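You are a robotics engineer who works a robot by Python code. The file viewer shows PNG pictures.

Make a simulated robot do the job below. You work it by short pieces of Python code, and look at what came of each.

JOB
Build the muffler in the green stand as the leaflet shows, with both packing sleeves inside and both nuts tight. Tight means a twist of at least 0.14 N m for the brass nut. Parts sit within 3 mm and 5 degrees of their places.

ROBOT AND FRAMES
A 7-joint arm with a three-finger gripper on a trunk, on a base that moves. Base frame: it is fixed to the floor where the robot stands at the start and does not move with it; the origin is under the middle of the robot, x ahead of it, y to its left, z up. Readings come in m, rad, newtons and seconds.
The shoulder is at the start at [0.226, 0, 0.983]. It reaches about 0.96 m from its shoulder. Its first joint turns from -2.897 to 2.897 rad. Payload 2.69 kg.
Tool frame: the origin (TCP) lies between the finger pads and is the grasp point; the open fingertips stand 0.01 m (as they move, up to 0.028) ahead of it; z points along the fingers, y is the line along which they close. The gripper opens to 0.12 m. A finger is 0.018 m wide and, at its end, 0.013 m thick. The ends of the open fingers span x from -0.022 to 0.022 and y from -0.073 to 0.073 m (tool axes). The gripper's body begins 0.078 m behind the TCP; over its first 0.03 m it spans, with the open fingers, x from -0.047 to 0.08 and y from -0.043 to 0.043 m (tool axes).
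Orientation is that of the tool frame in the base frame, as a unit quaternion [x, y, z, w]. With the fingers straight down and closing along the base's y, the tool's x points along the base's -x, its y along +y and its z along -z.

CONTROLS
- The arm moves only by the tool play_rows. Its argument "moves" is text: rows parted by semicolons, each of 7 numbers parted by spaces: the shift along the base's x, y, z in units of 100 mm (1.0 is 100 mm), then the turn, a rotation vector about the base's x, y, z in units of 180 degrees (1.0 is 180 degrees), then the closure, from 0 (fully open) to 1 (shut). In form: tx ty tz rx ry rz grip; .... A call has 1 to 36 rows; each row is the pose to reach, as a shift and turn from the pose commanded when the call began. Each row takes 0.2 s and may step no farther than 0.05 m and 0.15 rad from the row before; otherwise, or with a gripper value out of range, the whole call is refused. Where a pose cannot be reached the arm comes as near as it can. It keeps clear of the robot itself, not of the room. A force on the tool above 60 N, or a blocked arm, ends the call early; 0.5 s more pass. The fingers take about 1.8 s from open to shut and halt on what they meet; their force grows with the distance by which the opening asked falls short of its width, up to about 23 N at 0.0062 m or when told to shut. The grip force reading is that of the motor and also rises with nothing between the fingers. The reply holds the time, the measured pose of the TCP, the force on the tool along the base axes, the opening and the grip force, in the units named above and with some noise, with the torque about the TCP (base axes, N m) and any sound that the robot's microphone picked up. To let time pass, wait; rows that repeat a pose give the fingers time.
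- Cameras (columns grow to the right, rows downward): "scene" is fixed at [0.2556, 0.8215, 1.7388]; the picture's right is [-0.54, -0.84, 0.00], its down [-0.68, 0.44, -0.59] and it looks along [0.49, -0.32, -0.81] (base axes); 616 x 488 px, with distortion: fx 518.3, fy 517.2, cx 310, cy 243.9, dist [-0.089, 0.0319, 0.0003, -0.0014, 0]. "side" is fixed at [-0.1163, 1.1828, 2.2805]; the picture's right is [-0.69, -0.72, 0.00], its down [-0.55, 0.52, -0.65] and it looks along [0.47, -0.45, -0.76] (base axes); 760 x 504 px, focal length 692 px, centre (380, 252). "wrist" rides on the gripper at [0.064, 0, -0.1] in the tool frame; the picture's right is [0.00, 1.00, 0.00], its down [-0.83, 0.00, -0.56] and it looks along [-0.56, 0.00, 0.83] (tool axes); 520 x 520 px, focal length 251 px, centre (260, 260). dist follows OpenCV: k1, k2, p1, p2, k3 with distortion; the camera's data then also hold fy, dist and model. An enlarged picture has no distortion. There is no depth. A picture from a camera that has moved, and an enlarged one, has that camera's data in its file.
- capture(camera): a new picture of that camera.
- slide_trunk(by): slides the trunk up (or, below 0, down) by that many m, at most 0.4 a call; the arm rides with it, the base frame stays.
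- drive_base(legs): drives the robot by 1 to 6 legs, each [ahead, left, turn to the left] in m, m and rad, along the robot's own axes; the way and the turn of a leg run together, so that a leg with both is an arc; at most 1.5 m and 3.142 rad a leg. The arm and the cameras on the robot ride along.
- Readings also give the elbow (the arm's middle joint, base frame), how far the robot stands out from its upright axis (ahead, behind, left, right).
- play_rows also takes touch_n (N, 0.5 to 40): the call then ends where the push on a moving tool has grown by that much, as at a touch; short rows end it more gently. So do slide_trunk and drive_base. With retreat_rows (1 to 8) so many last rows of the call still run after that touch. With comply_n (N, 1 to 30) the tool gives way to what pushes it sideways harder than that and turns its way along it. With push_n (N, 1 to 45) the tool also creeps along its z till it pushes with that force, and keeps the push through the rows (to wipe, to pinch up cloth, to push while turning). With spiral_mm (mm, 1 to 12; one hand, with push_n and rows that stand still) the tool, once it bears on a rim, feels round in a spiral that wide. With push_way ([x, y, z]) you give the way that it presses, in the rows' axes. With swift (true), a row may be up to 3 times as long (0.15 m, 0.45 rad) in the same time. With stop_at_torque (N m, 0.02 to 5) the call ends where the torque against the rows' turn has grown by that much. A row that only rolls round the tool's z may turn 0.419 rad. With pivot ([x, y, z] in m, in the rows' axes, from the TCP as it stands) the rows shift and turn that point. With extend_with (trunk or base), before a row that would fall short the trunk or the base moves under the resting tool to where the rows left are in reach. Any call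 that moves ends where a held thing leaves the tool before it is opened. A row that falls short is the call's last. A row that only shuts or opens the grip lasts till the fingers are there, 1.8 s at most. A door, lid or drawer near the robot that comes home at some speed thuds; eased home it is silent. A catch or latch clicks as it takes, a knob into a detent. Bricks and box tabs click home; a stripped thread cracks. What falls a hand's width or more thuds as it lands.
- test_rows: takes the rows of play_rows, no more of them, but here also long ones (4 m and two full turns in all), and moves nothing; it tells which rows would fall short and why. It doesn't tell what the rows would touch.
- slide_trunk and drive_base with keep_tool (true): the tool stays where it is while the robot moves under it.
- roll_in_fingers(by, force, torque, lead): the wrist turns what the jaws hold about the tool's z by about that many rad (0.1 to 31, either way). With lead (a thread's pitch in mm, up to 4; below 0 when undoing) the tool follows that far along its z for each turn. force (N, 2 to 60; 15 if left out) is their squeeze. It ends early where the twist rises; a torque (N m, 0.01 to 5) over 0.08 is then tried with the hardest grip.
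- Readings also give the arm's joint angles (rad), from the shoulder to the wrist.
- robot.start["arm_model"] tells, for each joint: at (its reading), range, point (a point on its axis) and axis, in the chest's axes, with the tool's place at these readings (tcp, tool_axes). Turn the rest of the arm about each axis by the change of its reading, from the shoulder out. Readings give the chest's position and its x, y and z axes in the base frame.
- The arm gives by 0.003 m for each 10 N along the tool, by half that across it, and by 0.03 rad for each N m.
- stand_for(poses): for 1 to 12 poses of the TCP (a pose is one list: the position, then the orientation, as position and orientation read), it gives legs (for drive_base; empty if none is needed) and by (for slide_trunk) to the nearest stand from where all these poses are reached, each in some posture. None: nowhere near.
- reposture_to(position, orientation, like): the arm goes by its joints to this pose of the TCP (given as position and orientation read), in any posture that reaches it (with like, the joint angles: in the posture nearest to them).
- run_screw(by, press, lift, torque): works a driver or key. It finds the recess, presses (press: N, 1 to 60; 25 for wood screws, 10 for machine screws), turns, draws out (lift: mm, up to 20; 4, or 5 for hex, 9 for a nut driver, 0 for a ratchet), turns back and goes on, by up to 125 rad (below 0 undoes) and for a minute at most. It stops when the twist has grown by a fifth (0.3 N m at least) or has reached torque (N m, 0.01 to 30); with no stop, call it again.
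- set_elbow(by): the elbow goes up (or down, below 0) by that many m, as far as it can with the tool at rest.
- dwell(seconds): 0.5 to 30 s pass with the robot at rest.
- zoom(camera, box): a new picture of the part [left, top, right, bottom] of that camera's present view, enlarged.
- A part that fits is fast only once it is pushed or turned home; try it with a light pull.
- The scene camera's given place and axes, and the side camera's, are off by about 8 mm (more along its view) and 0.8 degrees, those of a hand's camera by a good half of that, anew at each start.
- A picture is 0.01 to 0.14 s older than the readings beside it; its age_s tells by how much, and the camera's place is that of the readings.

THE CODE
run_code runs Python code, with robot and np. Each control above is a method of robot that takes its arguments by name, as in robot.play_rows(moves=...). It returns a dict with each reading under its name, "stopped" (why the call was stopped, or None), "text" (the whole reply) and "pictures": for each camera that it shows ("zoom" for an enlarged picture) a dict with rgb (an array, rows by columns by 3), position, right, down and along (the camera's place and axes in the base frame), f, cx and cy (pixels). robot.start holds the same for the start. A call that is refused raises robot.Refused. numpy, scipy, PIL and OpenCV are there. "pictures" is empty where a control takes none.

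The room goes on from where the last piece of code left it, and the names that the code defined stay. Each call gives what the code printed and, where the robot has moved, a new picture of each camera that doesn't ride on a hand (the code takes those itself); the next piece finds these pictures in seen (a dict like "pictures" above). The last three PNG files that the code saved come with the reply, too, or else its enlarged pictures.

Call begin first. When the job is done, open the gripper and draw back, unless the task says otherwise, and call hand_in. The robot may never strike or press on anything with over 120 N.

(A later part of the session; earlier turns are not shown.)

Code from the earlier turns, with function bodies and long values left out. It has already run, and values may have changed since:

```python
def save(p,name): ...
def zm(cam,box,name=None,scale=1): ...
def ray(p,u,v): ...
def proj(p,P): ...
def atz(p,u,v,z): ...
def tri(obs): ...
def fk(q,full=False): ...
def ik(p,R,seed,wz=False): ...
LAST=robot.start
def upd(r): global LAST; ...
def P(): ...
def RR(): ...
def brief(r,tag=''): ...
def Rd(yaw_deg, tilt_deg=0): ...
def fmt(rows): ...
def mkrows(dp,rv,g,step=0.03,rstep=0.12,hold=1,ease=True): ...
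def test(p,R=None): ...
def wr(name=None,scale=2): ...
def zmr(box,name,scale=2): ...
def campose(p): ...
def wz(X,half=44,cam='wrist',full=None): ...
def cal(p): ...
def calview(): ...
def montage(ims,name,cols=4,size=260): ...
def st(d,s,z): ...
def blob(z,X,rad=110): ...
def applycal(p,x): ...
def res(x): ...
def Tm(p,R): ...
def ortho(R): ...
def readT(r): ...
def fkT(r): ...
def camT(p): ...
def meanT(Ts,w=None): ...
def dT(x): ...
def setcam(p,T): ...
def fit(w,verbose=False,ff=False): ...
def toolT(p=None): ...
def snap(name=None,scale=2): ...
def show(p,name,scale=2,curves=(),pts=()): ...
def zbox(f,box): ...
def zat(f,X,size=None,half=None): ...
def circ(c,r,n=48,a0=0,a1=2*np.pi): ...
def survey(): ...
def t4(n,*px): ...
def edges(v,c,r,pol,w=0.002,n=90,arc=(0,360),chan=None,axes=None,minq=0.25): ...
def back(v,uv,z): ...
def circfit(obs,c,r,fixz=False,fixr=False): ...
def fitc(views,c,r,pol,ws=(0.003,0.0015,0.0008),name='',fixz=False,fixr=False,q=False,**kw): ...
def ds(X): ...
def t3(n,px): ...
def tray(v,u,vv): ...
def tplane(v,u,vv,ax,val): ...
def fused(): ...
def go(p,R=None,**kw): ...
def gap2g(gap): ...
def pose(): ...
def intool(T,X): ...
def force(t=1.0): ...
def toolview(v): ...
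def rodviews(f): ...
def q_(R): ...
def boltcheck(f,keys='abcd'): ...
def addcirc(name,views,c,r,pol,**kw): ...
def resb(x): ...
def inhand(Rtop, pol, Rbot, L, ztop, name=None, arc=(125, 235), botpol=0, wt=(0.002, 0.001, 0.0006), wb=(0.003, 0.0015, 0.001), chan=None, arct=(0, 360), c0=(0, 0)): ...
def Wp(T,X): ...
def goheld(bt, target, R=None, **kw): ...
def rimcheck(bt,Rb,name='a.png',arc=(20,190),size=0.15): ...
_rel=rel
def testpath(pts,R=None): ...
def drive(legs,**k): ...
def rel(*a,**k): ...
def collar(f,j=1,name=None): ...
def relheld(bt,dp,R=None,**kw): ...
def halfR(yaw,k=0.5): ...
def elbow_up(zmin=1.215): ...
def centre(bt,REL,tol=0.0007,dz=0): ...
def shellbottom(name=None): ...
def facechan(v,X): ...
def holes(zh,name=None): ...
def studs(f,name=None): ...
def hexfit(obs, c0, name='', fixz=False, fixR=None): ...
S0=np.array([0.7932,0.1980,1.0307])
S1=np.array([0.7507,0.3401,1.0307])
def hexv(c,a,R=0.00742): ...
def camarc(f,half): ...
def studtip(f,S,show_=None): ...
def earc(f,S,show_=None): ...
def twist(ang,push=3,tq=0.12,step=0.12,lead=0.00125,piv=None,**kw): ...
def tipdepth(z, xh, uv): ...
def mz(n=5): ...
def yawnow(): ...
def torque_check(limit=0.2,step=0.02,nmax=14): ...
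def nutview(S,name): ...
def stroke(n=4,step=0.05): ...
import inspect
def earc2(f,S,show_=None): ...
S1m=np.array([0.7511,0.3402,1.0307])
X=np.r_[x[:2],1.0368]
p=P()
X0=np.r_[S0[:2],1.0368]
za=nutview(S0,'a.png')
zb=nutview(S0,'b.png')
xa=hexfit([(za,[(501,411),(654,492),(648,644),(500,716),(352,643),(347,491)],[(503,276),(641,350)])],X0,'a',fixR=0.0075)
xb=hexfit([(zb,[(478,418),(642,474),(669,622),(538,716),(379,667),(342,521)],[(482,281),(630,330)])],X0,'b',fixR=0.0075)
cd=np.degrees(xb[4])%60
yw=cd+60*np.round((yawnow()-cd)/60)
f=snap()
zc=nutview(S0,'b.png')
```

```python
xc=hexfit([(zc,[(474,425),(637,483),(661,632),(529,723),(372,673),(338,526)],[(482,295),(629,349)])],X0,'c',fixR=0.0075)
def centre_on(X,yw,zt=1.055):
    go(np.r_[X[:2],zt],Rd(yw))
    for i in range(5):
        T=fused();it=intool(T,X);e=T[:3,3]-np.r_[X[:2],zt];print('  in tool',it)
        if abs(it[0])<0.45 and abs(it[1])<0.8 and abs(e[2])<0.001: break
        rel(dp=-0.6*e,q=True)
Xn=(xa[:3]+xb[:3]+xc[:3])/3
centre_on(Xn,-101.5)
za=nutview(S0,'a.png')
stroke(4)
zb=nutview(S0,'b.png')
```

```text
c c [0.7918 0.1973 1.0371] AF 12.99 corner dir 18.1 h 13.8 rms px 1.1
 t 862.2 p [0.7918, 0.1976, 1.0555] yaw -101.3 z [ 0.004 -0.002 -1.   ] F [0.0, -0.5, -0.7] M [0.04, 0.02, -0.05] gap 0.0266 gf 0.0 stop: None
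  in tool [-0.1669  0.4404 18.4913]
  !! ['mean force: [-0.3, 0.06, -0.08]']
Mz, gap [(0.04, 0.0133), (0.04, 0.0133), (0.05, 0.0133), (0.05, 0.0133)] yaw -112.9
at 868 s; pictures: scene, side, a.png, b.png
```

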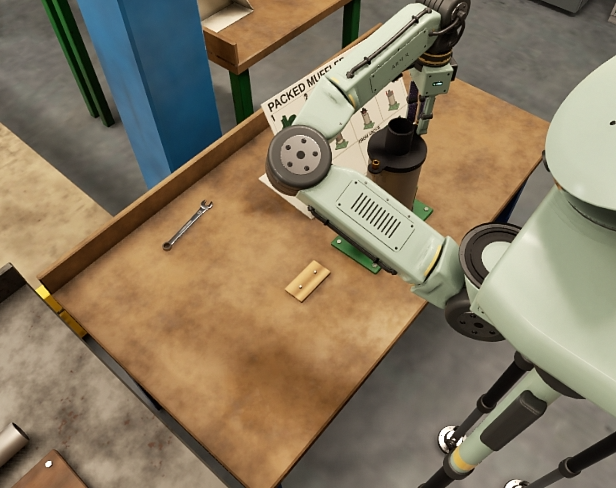

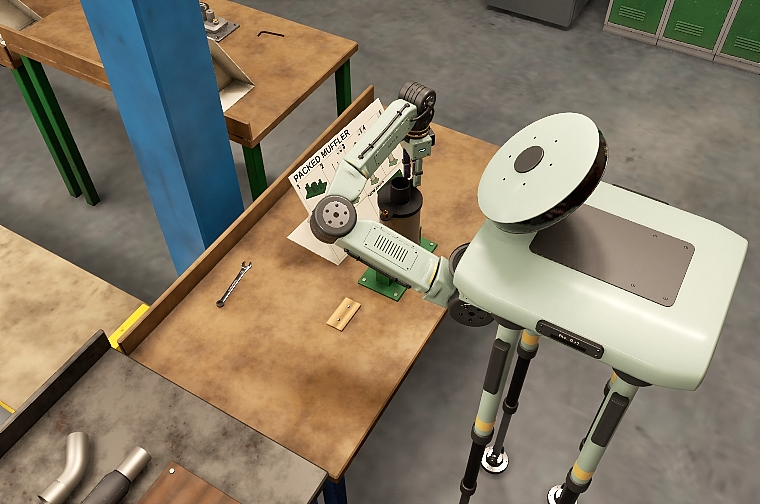

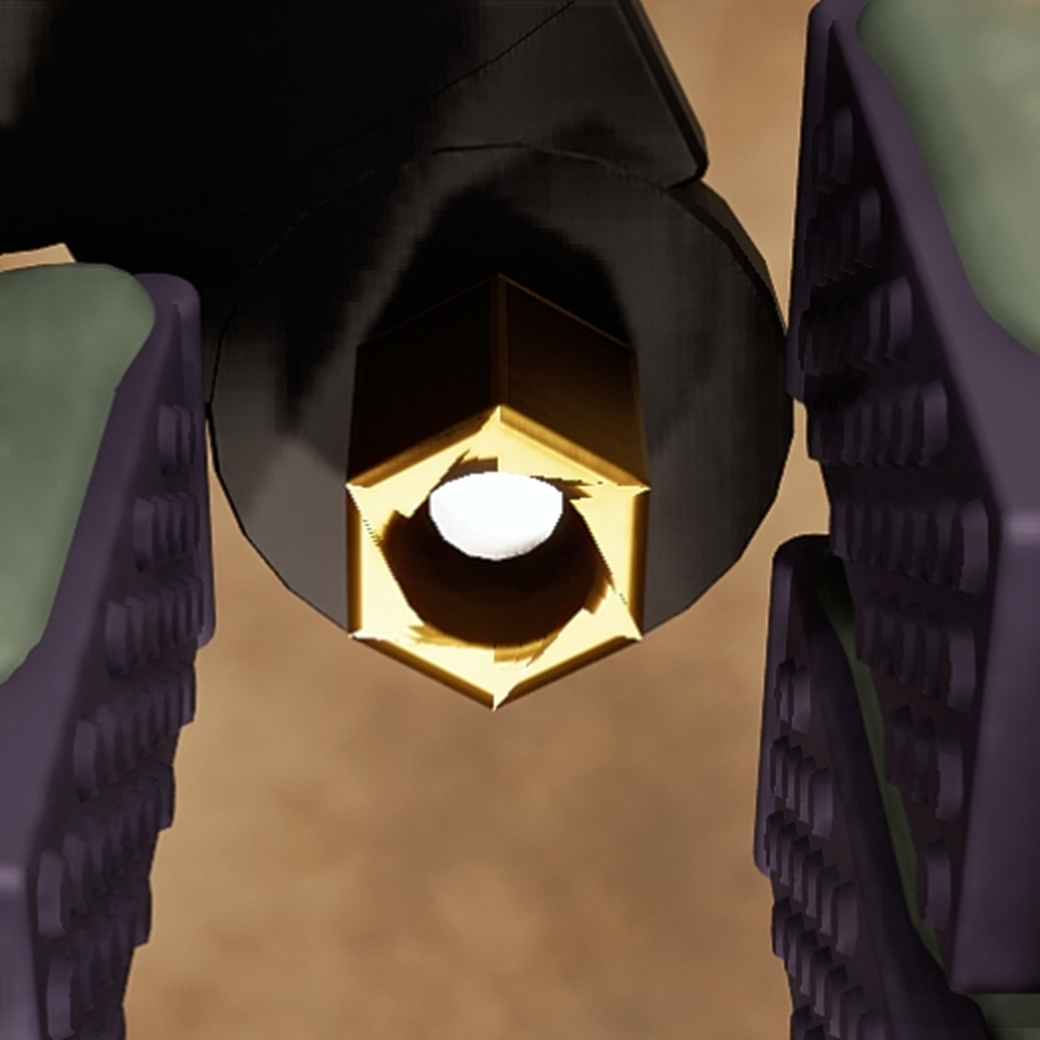

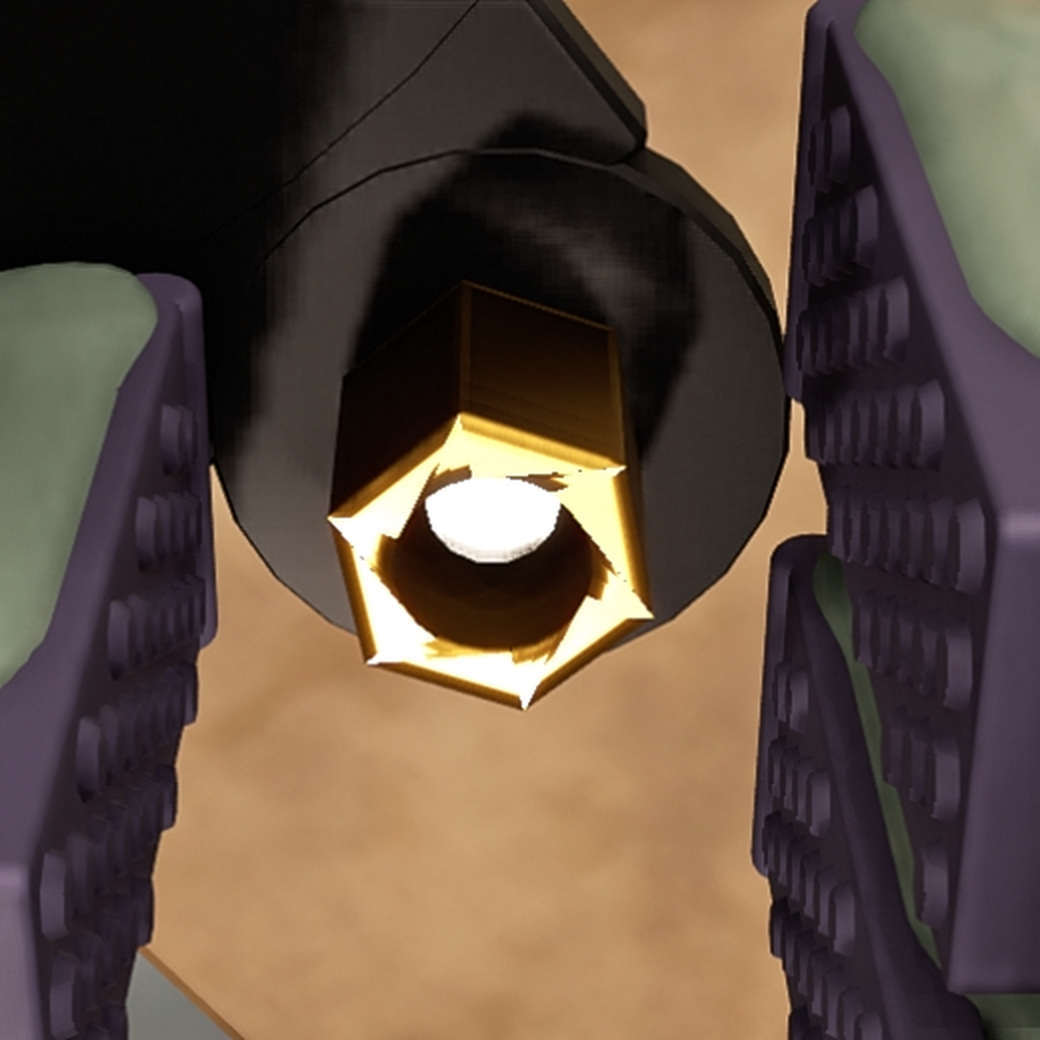

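```python
xa=hexfit([(za,[(499,405),(650,489),(642,639),(494,711),(348,637),(346,485)],[(500,274),(637,350),(358,347)])],X0,'a',fixR=0.0075)
xb=hexfit([(zb,[(460,414),(626,467),(653,616),(525,710),(365,662),(328,518)],[(464,281),(614,329),(344,378)])],X0,'b',fixR=0.0075)
Xn=(xa[:3]+xb[:3])/2
for k,(dx,dy) in enumerate([(0,0),(0.0006,0),(-0.0006,0),(0,0.0006)]):
    yw=-101.5;xt=Rd(yw)[:,0] if isinstance(Rd(yw),np.ndarray) else Rd(yw).as_matrix()[:,0]
    centre_on(Xn+dx*xt,yw,zt=1.0542)
    r=_rel(g=1.0,hold=3,q=True);print('gap',r['finger_gap'],r['moment'])
    if r['finger_gap']<0.0126: break
    _rel(g=gap2g(0.026),hold=2,q=True)
za=nutview(S0,'a.png')
```

```text
a c [0.7922 0.1979 1.0375] AF 12.99 corner dir 18.2 h 13.8 rms px 0.7
b c [0.7917 0.1979 1.0369] AF 12.99 corner dir 18.4 h 13.8 rms px 0.7
 t 869.2 p [0.7925, 0.1967, 1.0526] yaw -101.4 z [ 0.     0.003 -1.   ] F [0.4, -0.4, 0.4] M [0.01, -0.03, -0.02] gap 0.0259 gf 0.1 stop: None
  in tool [ 0.9669 -0.9741 15.6973]
  in tool [ 0.9813  0.6917 17.2599]
  in tool [ 0.9207  0.3875 16.9717]
  in tool [ 0.3888 -0.5787 16.7368]
gap 0.0121 [-0.09, 0.09, 0.02]
at 872 s; pictures: scene, side, a.png
```

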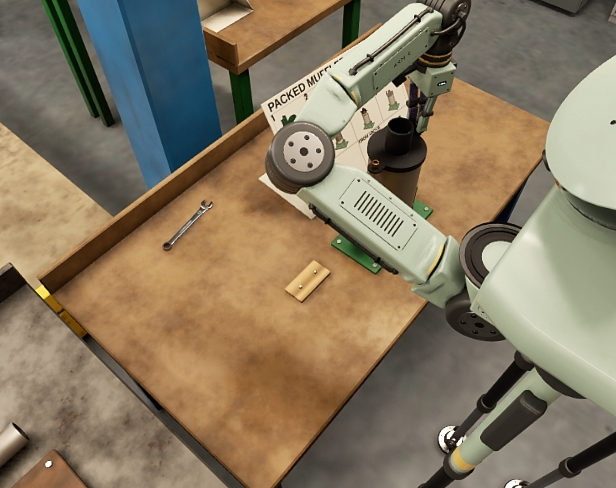

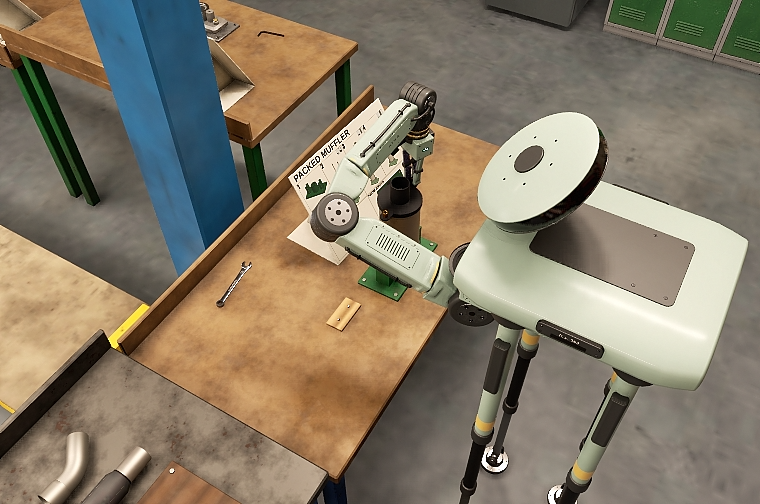

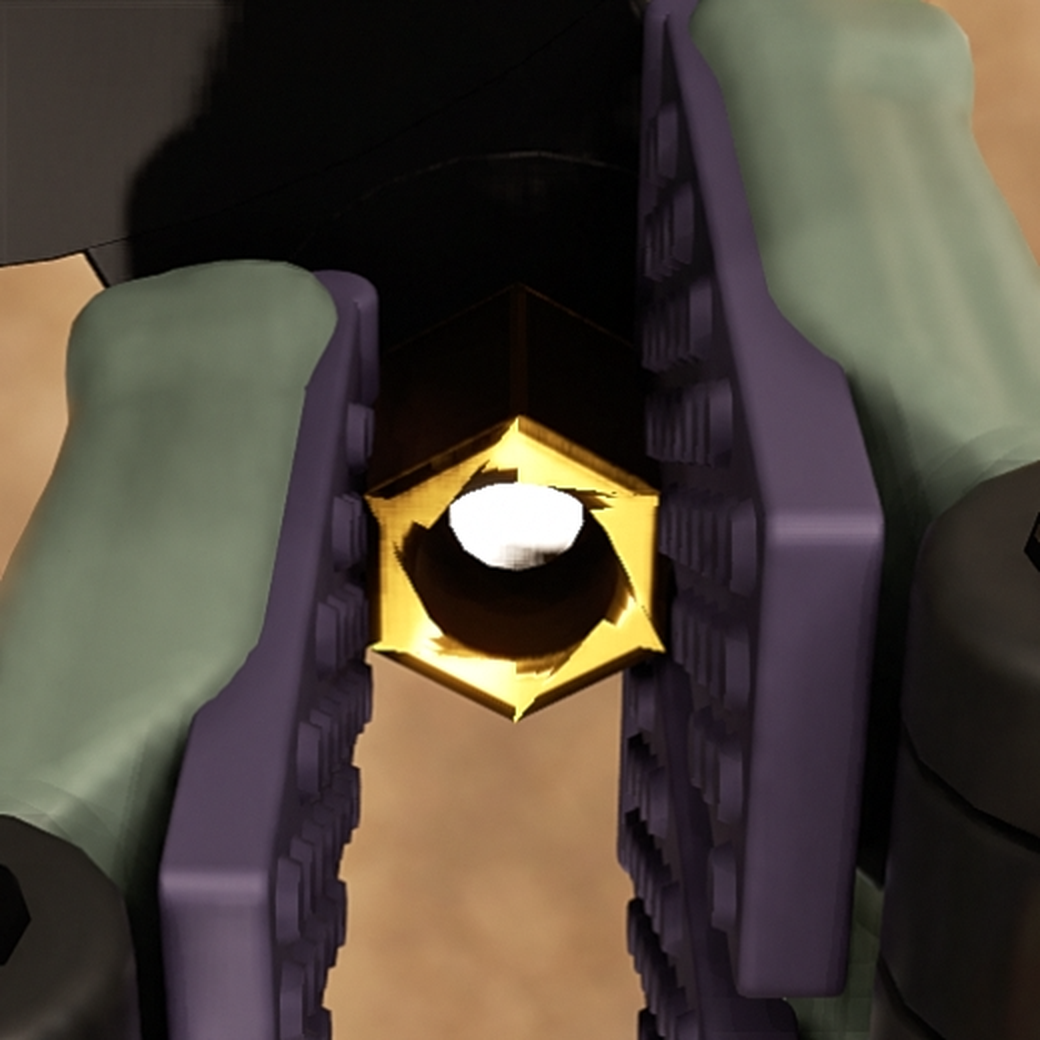

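```python
stroke(4)
zb=nutview(S0,'b.png')
```

```text
!! ['mean force: [-1.96, 0.26, -0.22]']
Mz, gap [(0.22, 0.0121), (0.22, 0.0121), (0.23, 0.0124), (0.16, 0.0129)] yaw -112.6
at 876 s; pictures: scene, side, b.png
```

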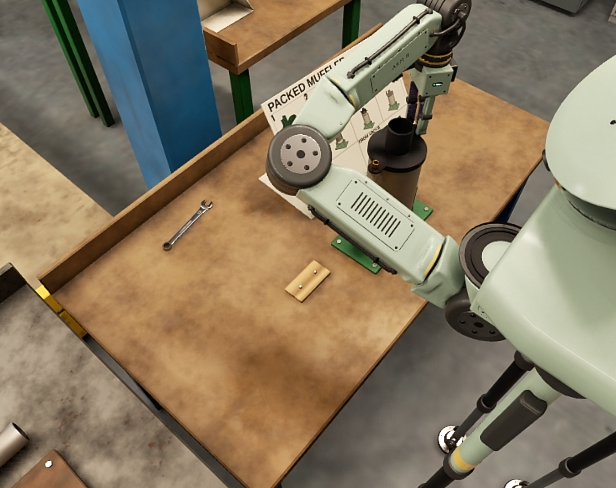

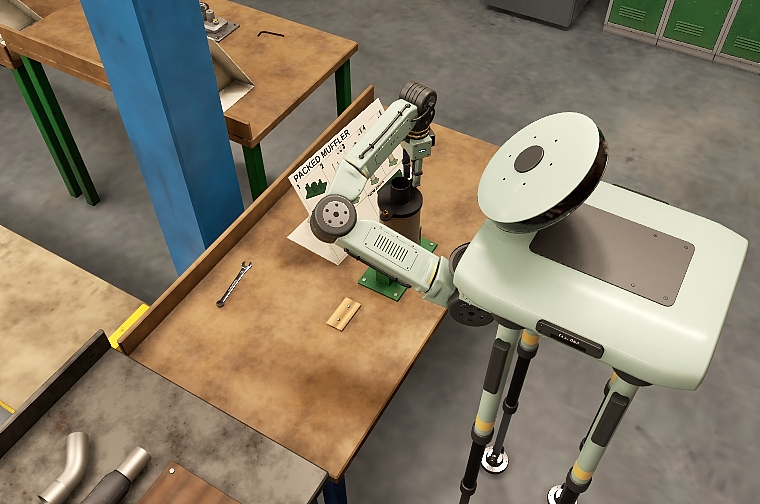

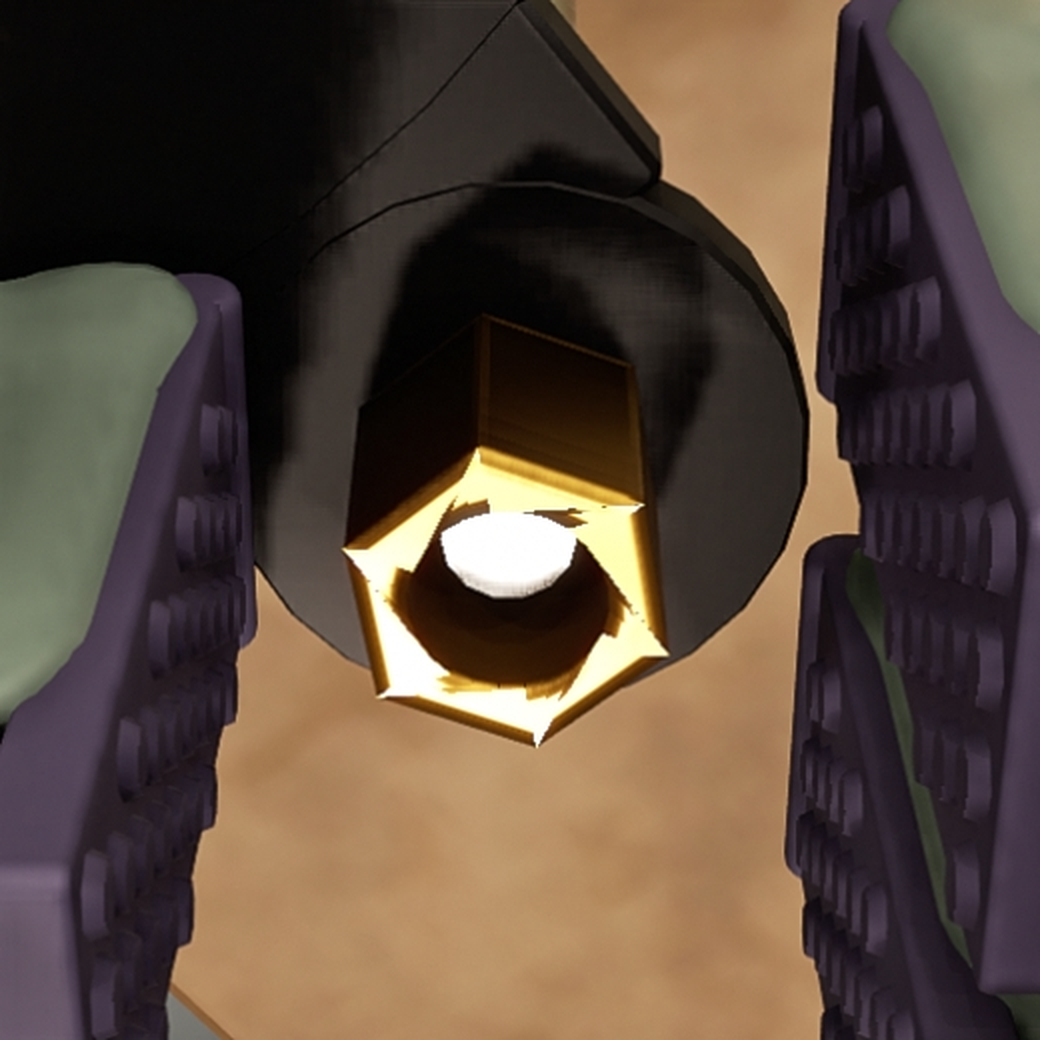

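```python
xb=hexfit([(zb,[(479,447),(643,505),(669,655),(538,746),(378,697),(342,550)],[(485,315),(634,366),(361,408)])],X0,'b',fixR=0.0075)
p=P();rel(dp=(0,0,1.137-p[2]))
X1=np.array([0.7517,0.3402,1.037])
go(np.r_[X1[:2],1.137],Rd(-103.5))
go(np.r_[X1[:2],1.075],Rd(-103.5),touch_n=5)
go(np.r_[X1[:2],1.056],Rd(-103.5),touch_n=4)
centre_on(X1,-103.5,zt=1.0545)
za=nutview(S1m,'a.png')
r=_rel(g=1.0,hold=3,q=True);print('gap',r['finger_gap'],r['moment'])
if r['finger_gap']<0.0126:
    stroke(3)
else:
    _rel(g=gap2g(0.026),hold=2,q=True)
zb=nutview(S1m,'b.png')
```

```text
b c [0.7916 0.1961 1.0367] AF 12.99 corner dir 16.8 h 13.8 rms px 1.1
 t 877.8 p [0.7933, 0.1992, 1.1382] yaw -113.0 z [ 0.004  0.005 -1.   ] F [0.3, 0.5, 0.0] M [0.0, -0.02, -0.01] gap 0.0256 gf 0.1 stop: None
 t 879.6 p [0.7518, 0.3382, 1.1387] yaw -103.6 z [-0.002 -0.001 -1.   ] F [0.0, 0.8, 0.5] M [-0.01, -0.01, 0.0] gap 0.0256 gf 0.0 stop: None
 t 882.5 p [0.7504, 0.3409, 1.0732] yaw -103.2 z [-0.002 -0.001 -1.   ] F [0.9, 0.3, 0.3] M [-0.02, 0.0, -0.01] gap 0.0256 gf 0.1 stop: None
 t 883.7 p [0.7515, 0.3404, 1.0574] yaw -103.8 z [ 0.001  0.006 -1.   ] F [0.5, -0.9, -0.5] M [-0.03, -0.02, -0.01] gap 0.0256 gf 0.1 stop: None
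 t 884.2 p [0.7516, 0.3397, 1.0553] yaw -103.1 z [ 0.004 -0.005 -1.   ] F [-0.6, -0.4, 0.2] M [-0.03, 0.02, -0.02] gap 0.0256 gf 0.0 stop: None
  in tool [ 0.3992  0.0564 18.1062]
gap 0.0132 [-0.01, 0.13, -0.04]
at 887 s; pictures: scene, side, a.png, b.png
```

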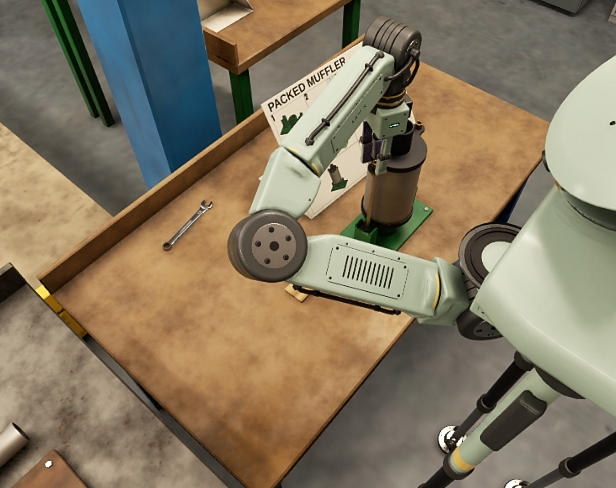

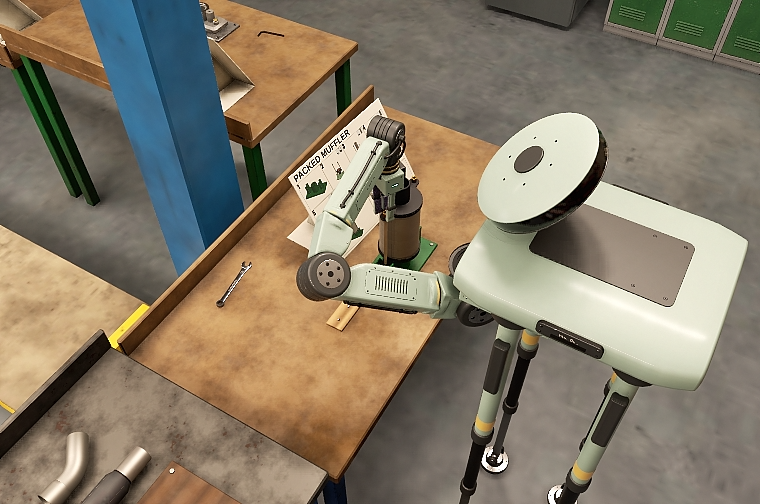

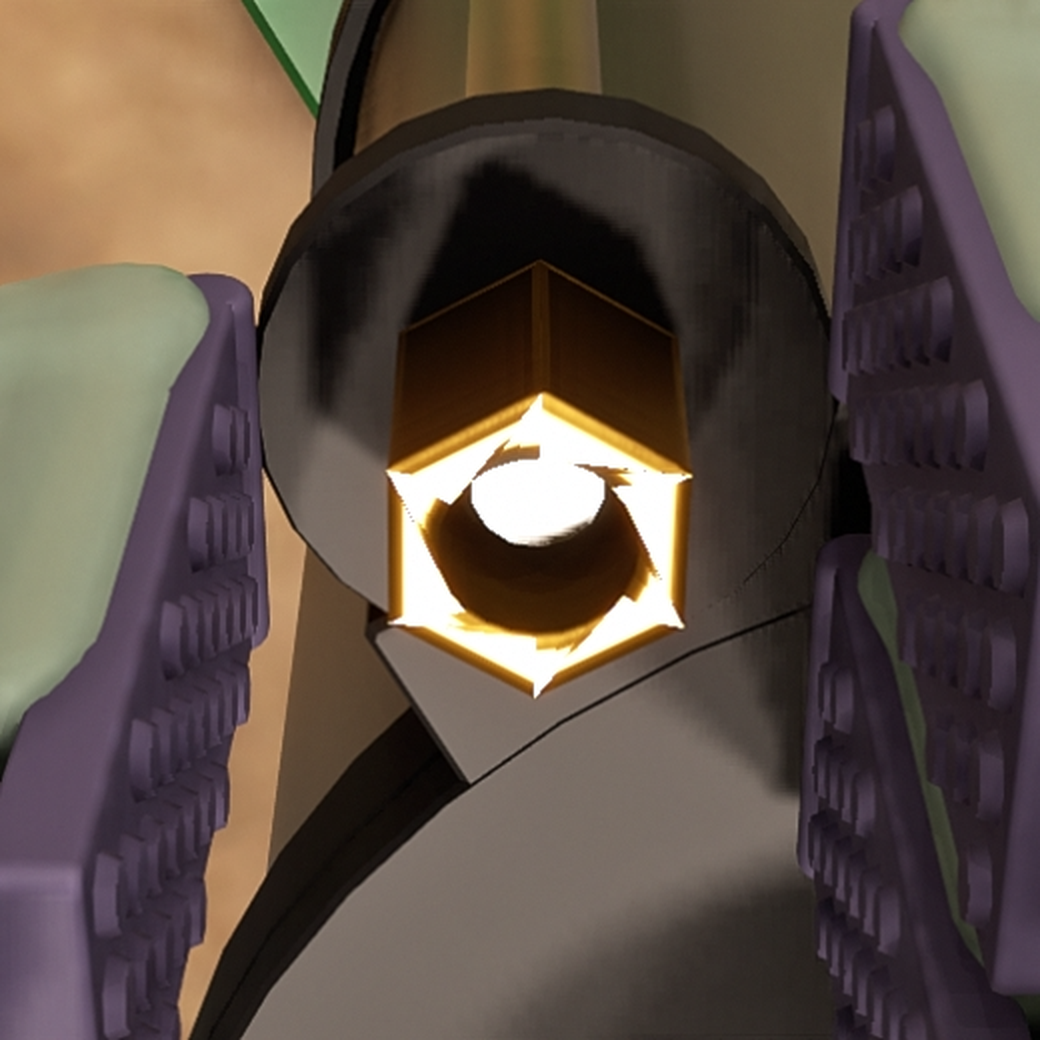

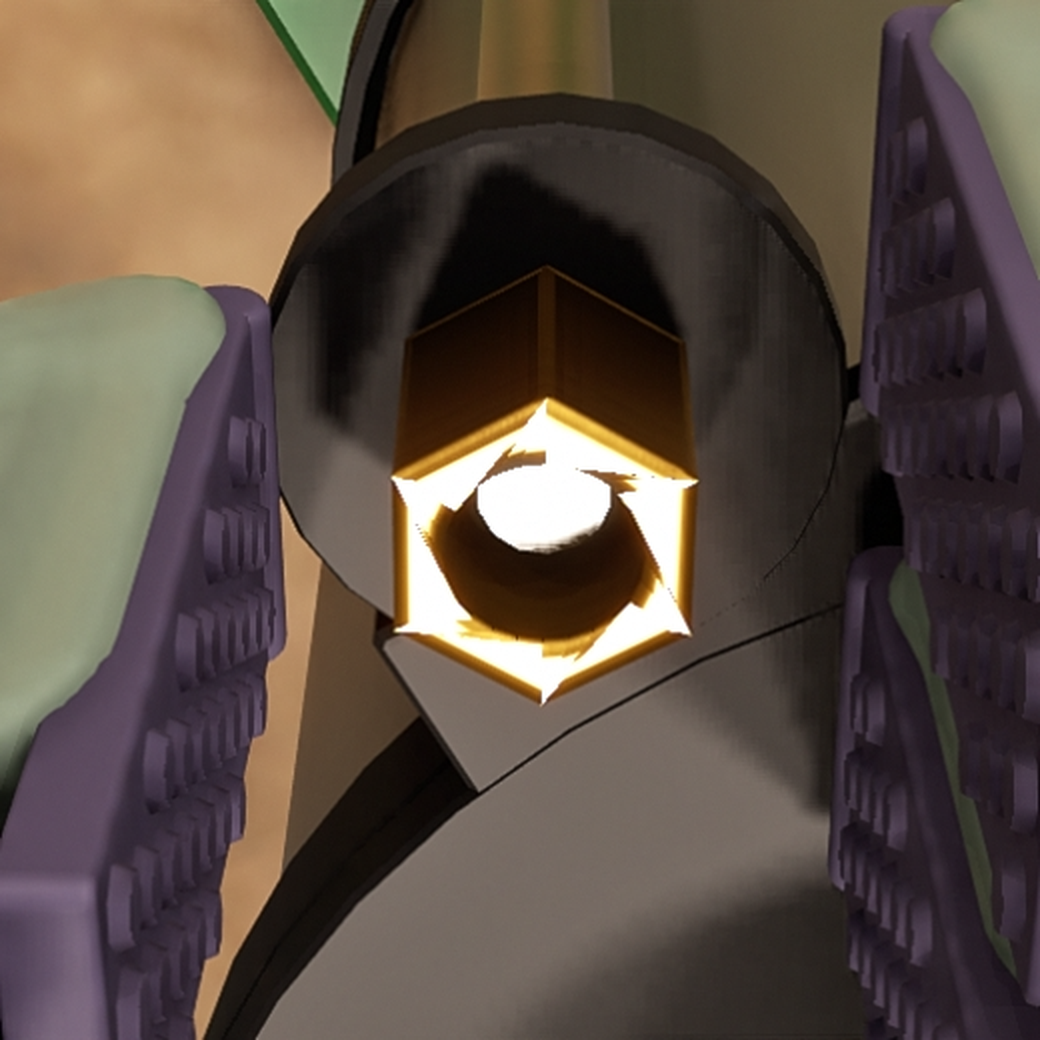

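```python
xa=hexfit([(zb,[(546,398),(698,480),(692,634),(543,705),(394,630),(391,478)],[(547,265),(685,340),(408,340)])],X1,'a',fixR=0.0075)
for k,dx in enumerate([0,0.0005,-0.0005]):
    yw=-103.5;xt=Rd(yw)[:,0] if isinstance(Rd(yw),np.ndarray) else Rd(yw).as_matrix()[:,0]
    centre_on(xa[:3]+dx*xt,yw,zt=1.0536)
    r=_rel(g=1.0,hold=3,q=True);print('gap',r['finger_gap'],r['moment'],r['force'])
    if r['finger_gap']<0.0126:
        stroke(3);break
    _rel(g=gap2g(0.026),hold=2,q=True)
zb=nutview(S1m,'b.png')
```

```text
a c [0.7522 0.3401 1.037 ] AF 12.99 corner dir 16.5 h 14.0 rms px 0.9
 t 887.1 p [0.752, 0.3414, 1.0534] yaw -104.0 z [-0.003 -0.002 -1.   ] F [-0.8, 0.0, 1.7] M [-0.02, -0.02, -0.02] gap 0.0263 gf 0.0 stop: None
  in tool [-1.6996  0.1351 15.9187]
  in tool [-0.3667  0.1866 15.9173]
gap 0.0123 [0.05, 0.07, -0.01] [-1.7, 2.0, 0.2]
  !! ['mean force: [-2.13, 1.34, 0.2]']
Mz, gap [(0.25, 0.0123), (0.28, 0.0123), (0.26, 0.0123)] yaw -111.4
at 893 s; pictures: scene, side, b.png
```

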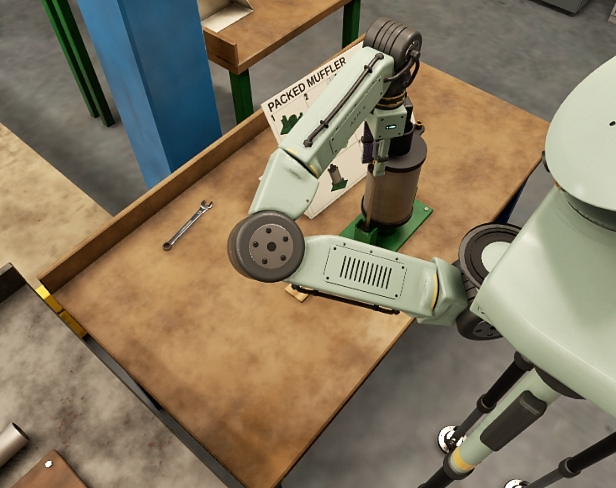

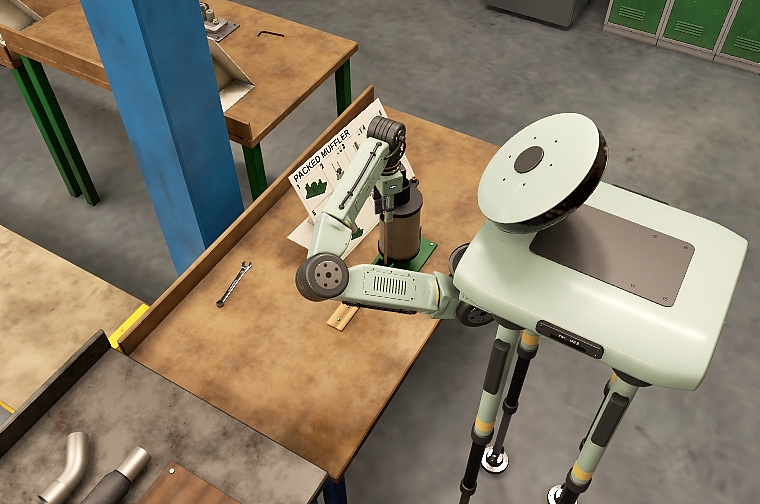

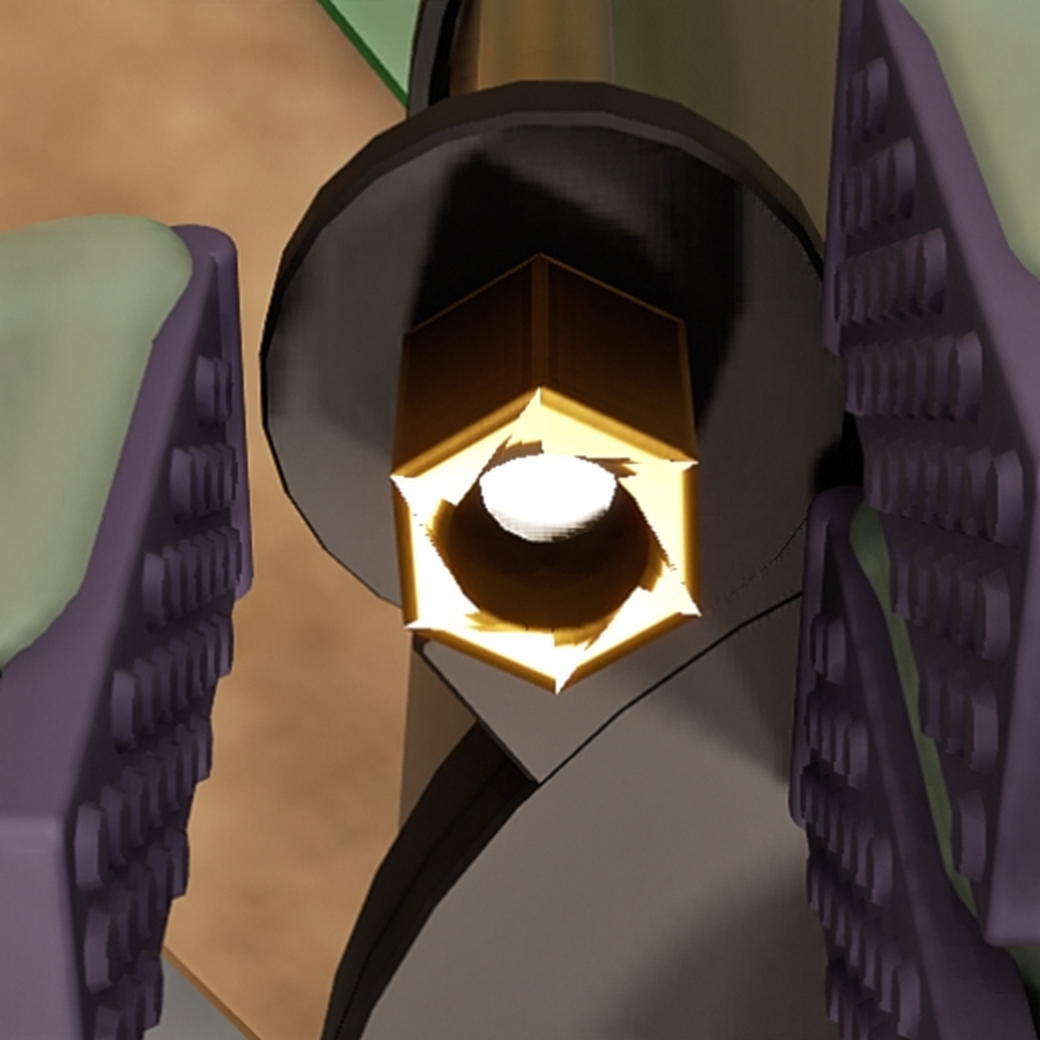

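```python
p=P();rel(dp=(0,0,1.16-p[2]))
go(np.array([0.76,0.31,1.19]),Rd(-40))
go(np.array([0.765,0.28,1.20]),Rd(16),g=0.0)
f=snap('w.png')
z=zat(f,np.array([0.7719,0.2694,1.03]),0.22);show(z,'top.png',2,[circ(np.array([0.7719,0.2694,1.075]),0.0255,24),circ(np.r_[S0[:2],1.037],0.0075,12),circ(np.r_[S1[:2],1.037],0.0075,12)])
go(np.array([0.66,0.52,1.22]),Rd(16))
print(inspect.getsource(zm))
```

```text
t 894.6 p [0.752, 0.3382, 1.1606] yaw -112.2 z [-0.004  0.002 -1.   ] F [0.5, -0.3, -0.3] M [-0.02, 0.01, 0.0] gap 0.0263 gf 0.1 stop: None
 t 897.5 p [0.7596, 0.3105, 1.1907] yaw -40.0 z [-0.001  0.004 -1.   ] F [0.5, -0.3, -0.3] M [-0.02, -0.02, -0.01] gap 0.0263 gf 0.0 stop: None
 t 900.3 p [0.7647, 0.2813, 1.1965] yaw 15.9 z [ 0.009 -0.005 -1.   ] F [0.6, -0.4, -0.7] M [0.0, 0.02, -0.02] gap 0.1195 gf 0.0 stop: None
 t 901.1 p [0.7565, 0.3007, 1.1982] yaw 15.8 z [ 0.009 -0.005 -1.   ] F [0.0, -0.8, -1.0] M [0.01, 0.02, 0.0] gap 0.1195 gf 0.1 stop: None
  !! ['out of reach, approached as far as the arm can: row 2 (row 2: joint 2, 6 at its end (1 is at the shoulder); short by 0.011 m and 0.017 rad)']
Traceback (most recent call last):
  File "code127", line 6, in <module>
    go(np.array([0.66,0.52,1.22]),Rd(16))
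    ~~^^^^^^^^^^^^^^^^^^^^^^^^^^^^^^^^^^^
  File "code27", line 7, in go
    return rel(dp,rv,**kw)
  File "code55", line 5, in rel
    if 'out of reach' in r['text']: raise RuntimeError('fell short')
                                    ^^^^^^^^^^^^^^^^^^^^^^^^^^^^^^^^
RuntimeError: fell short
at 901 s; pictures: scene, side, w.png, top.png
```

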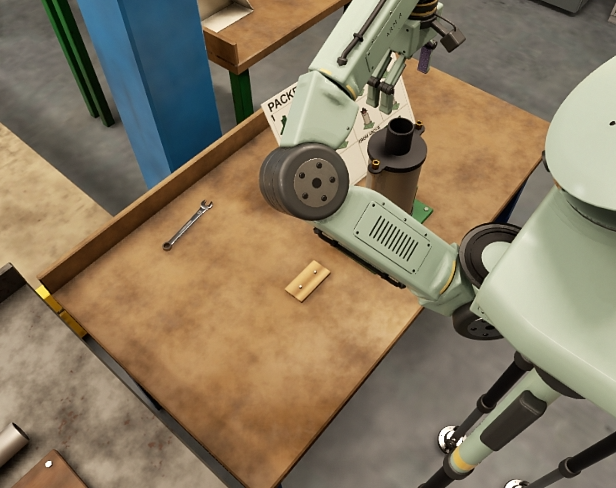

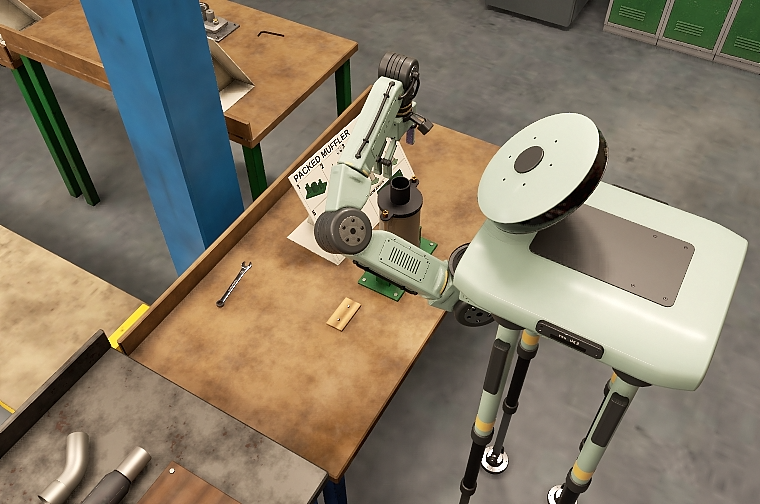

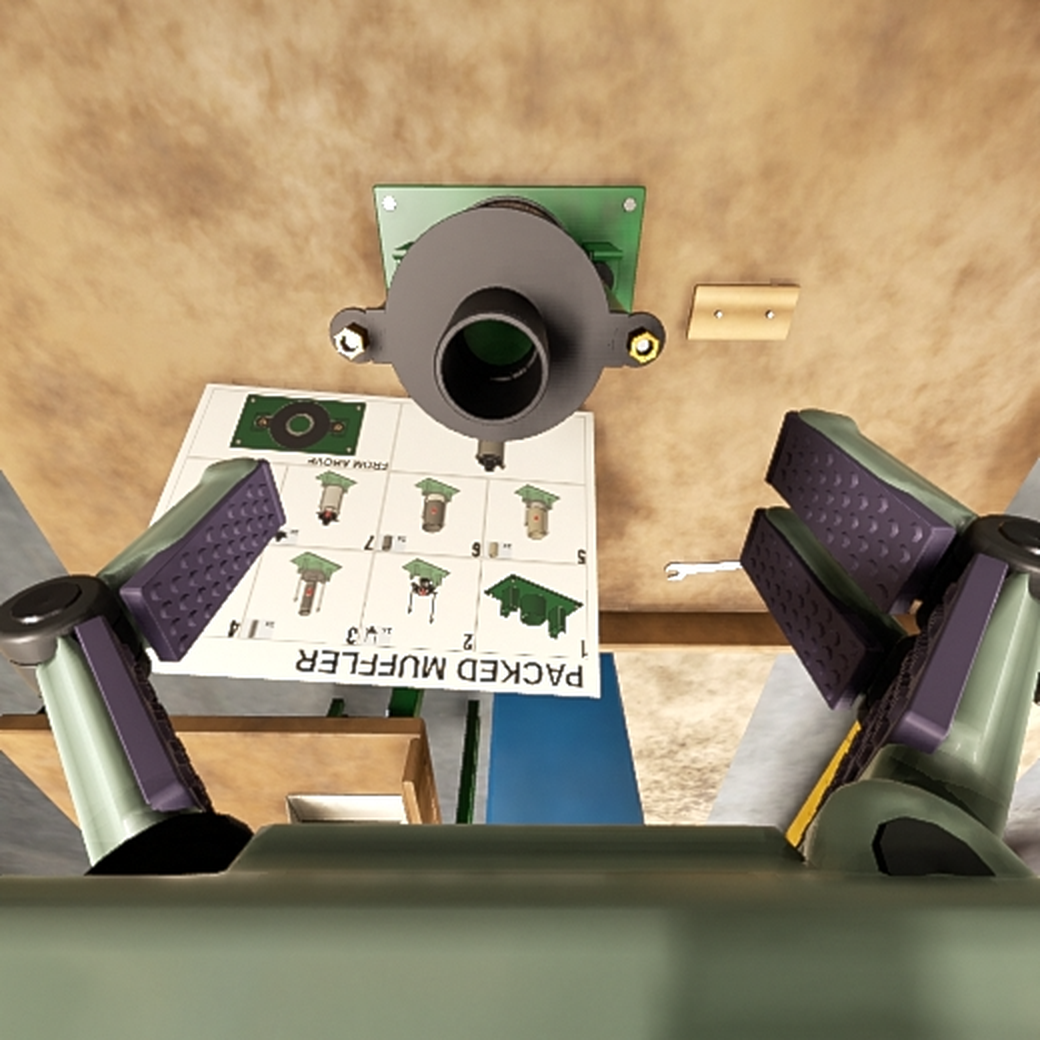

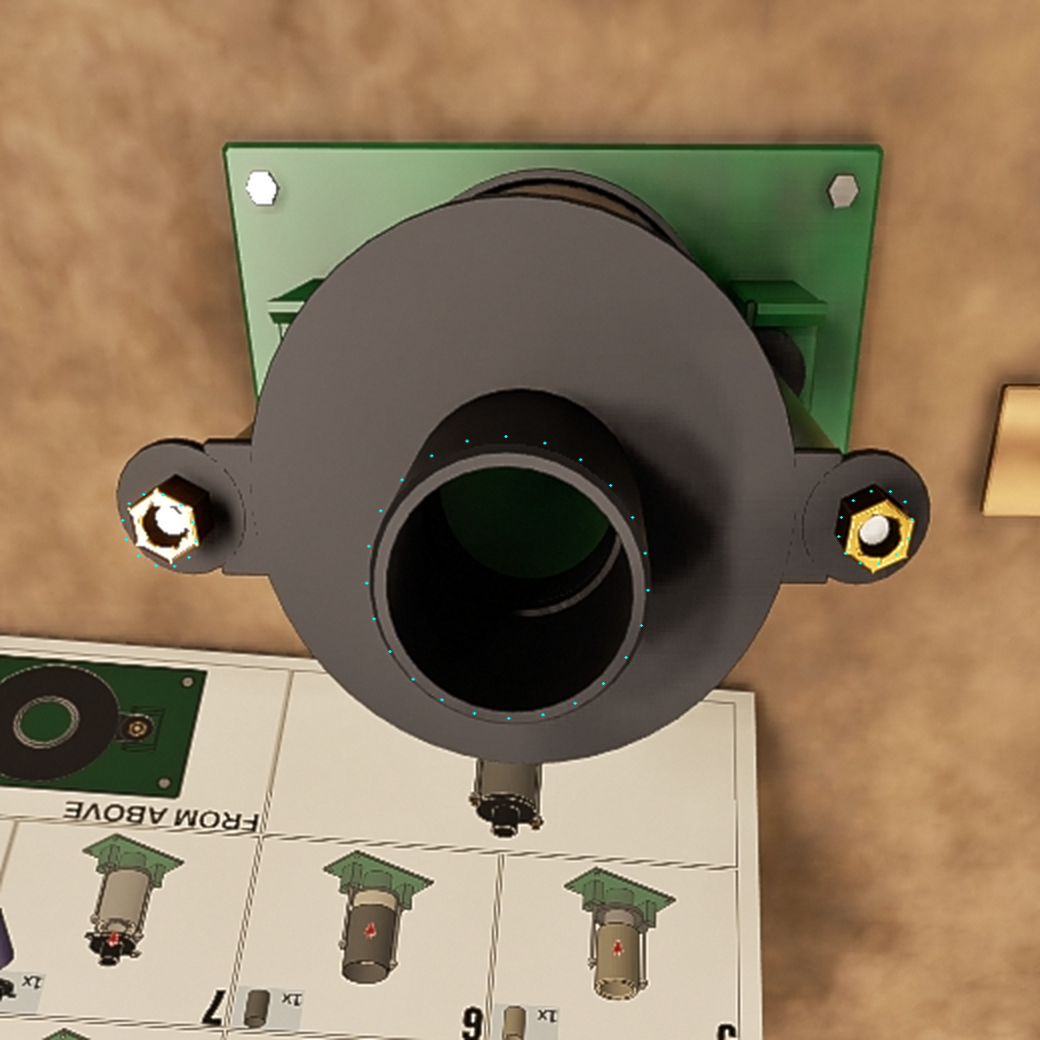

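```python
r=upd(robot.drive_base(legs=[[-0.30,0,0]]));brief(r)
r=upd(robot.dwell(seconds=2))
f=snap('w.png')
z=zat(f,np.array([0.7719,0.2694,0.91]),0.36);show(z,'m.png',2)
s=robot.zoom(camera='scene',box=[320,95,470,285])['pictures']['zoom']
from PIL import Image
im=Image.fromarray(s['rgb']);im.resize((im.width*2,im.height*2)).save('s.png')
```

```text
t 903.4 p [0.4765, 0.2209, 1.1976] yaw 15.9 z [ 0.008 -0.003 -1.   ] F [0.0, 0.1, -0.6] M [0.01, 0.0, -0.02] gap 0.1195 gf 0.1 stop: None
at 905 s; pictures: scene, side, w.png, m.png, s.png
```

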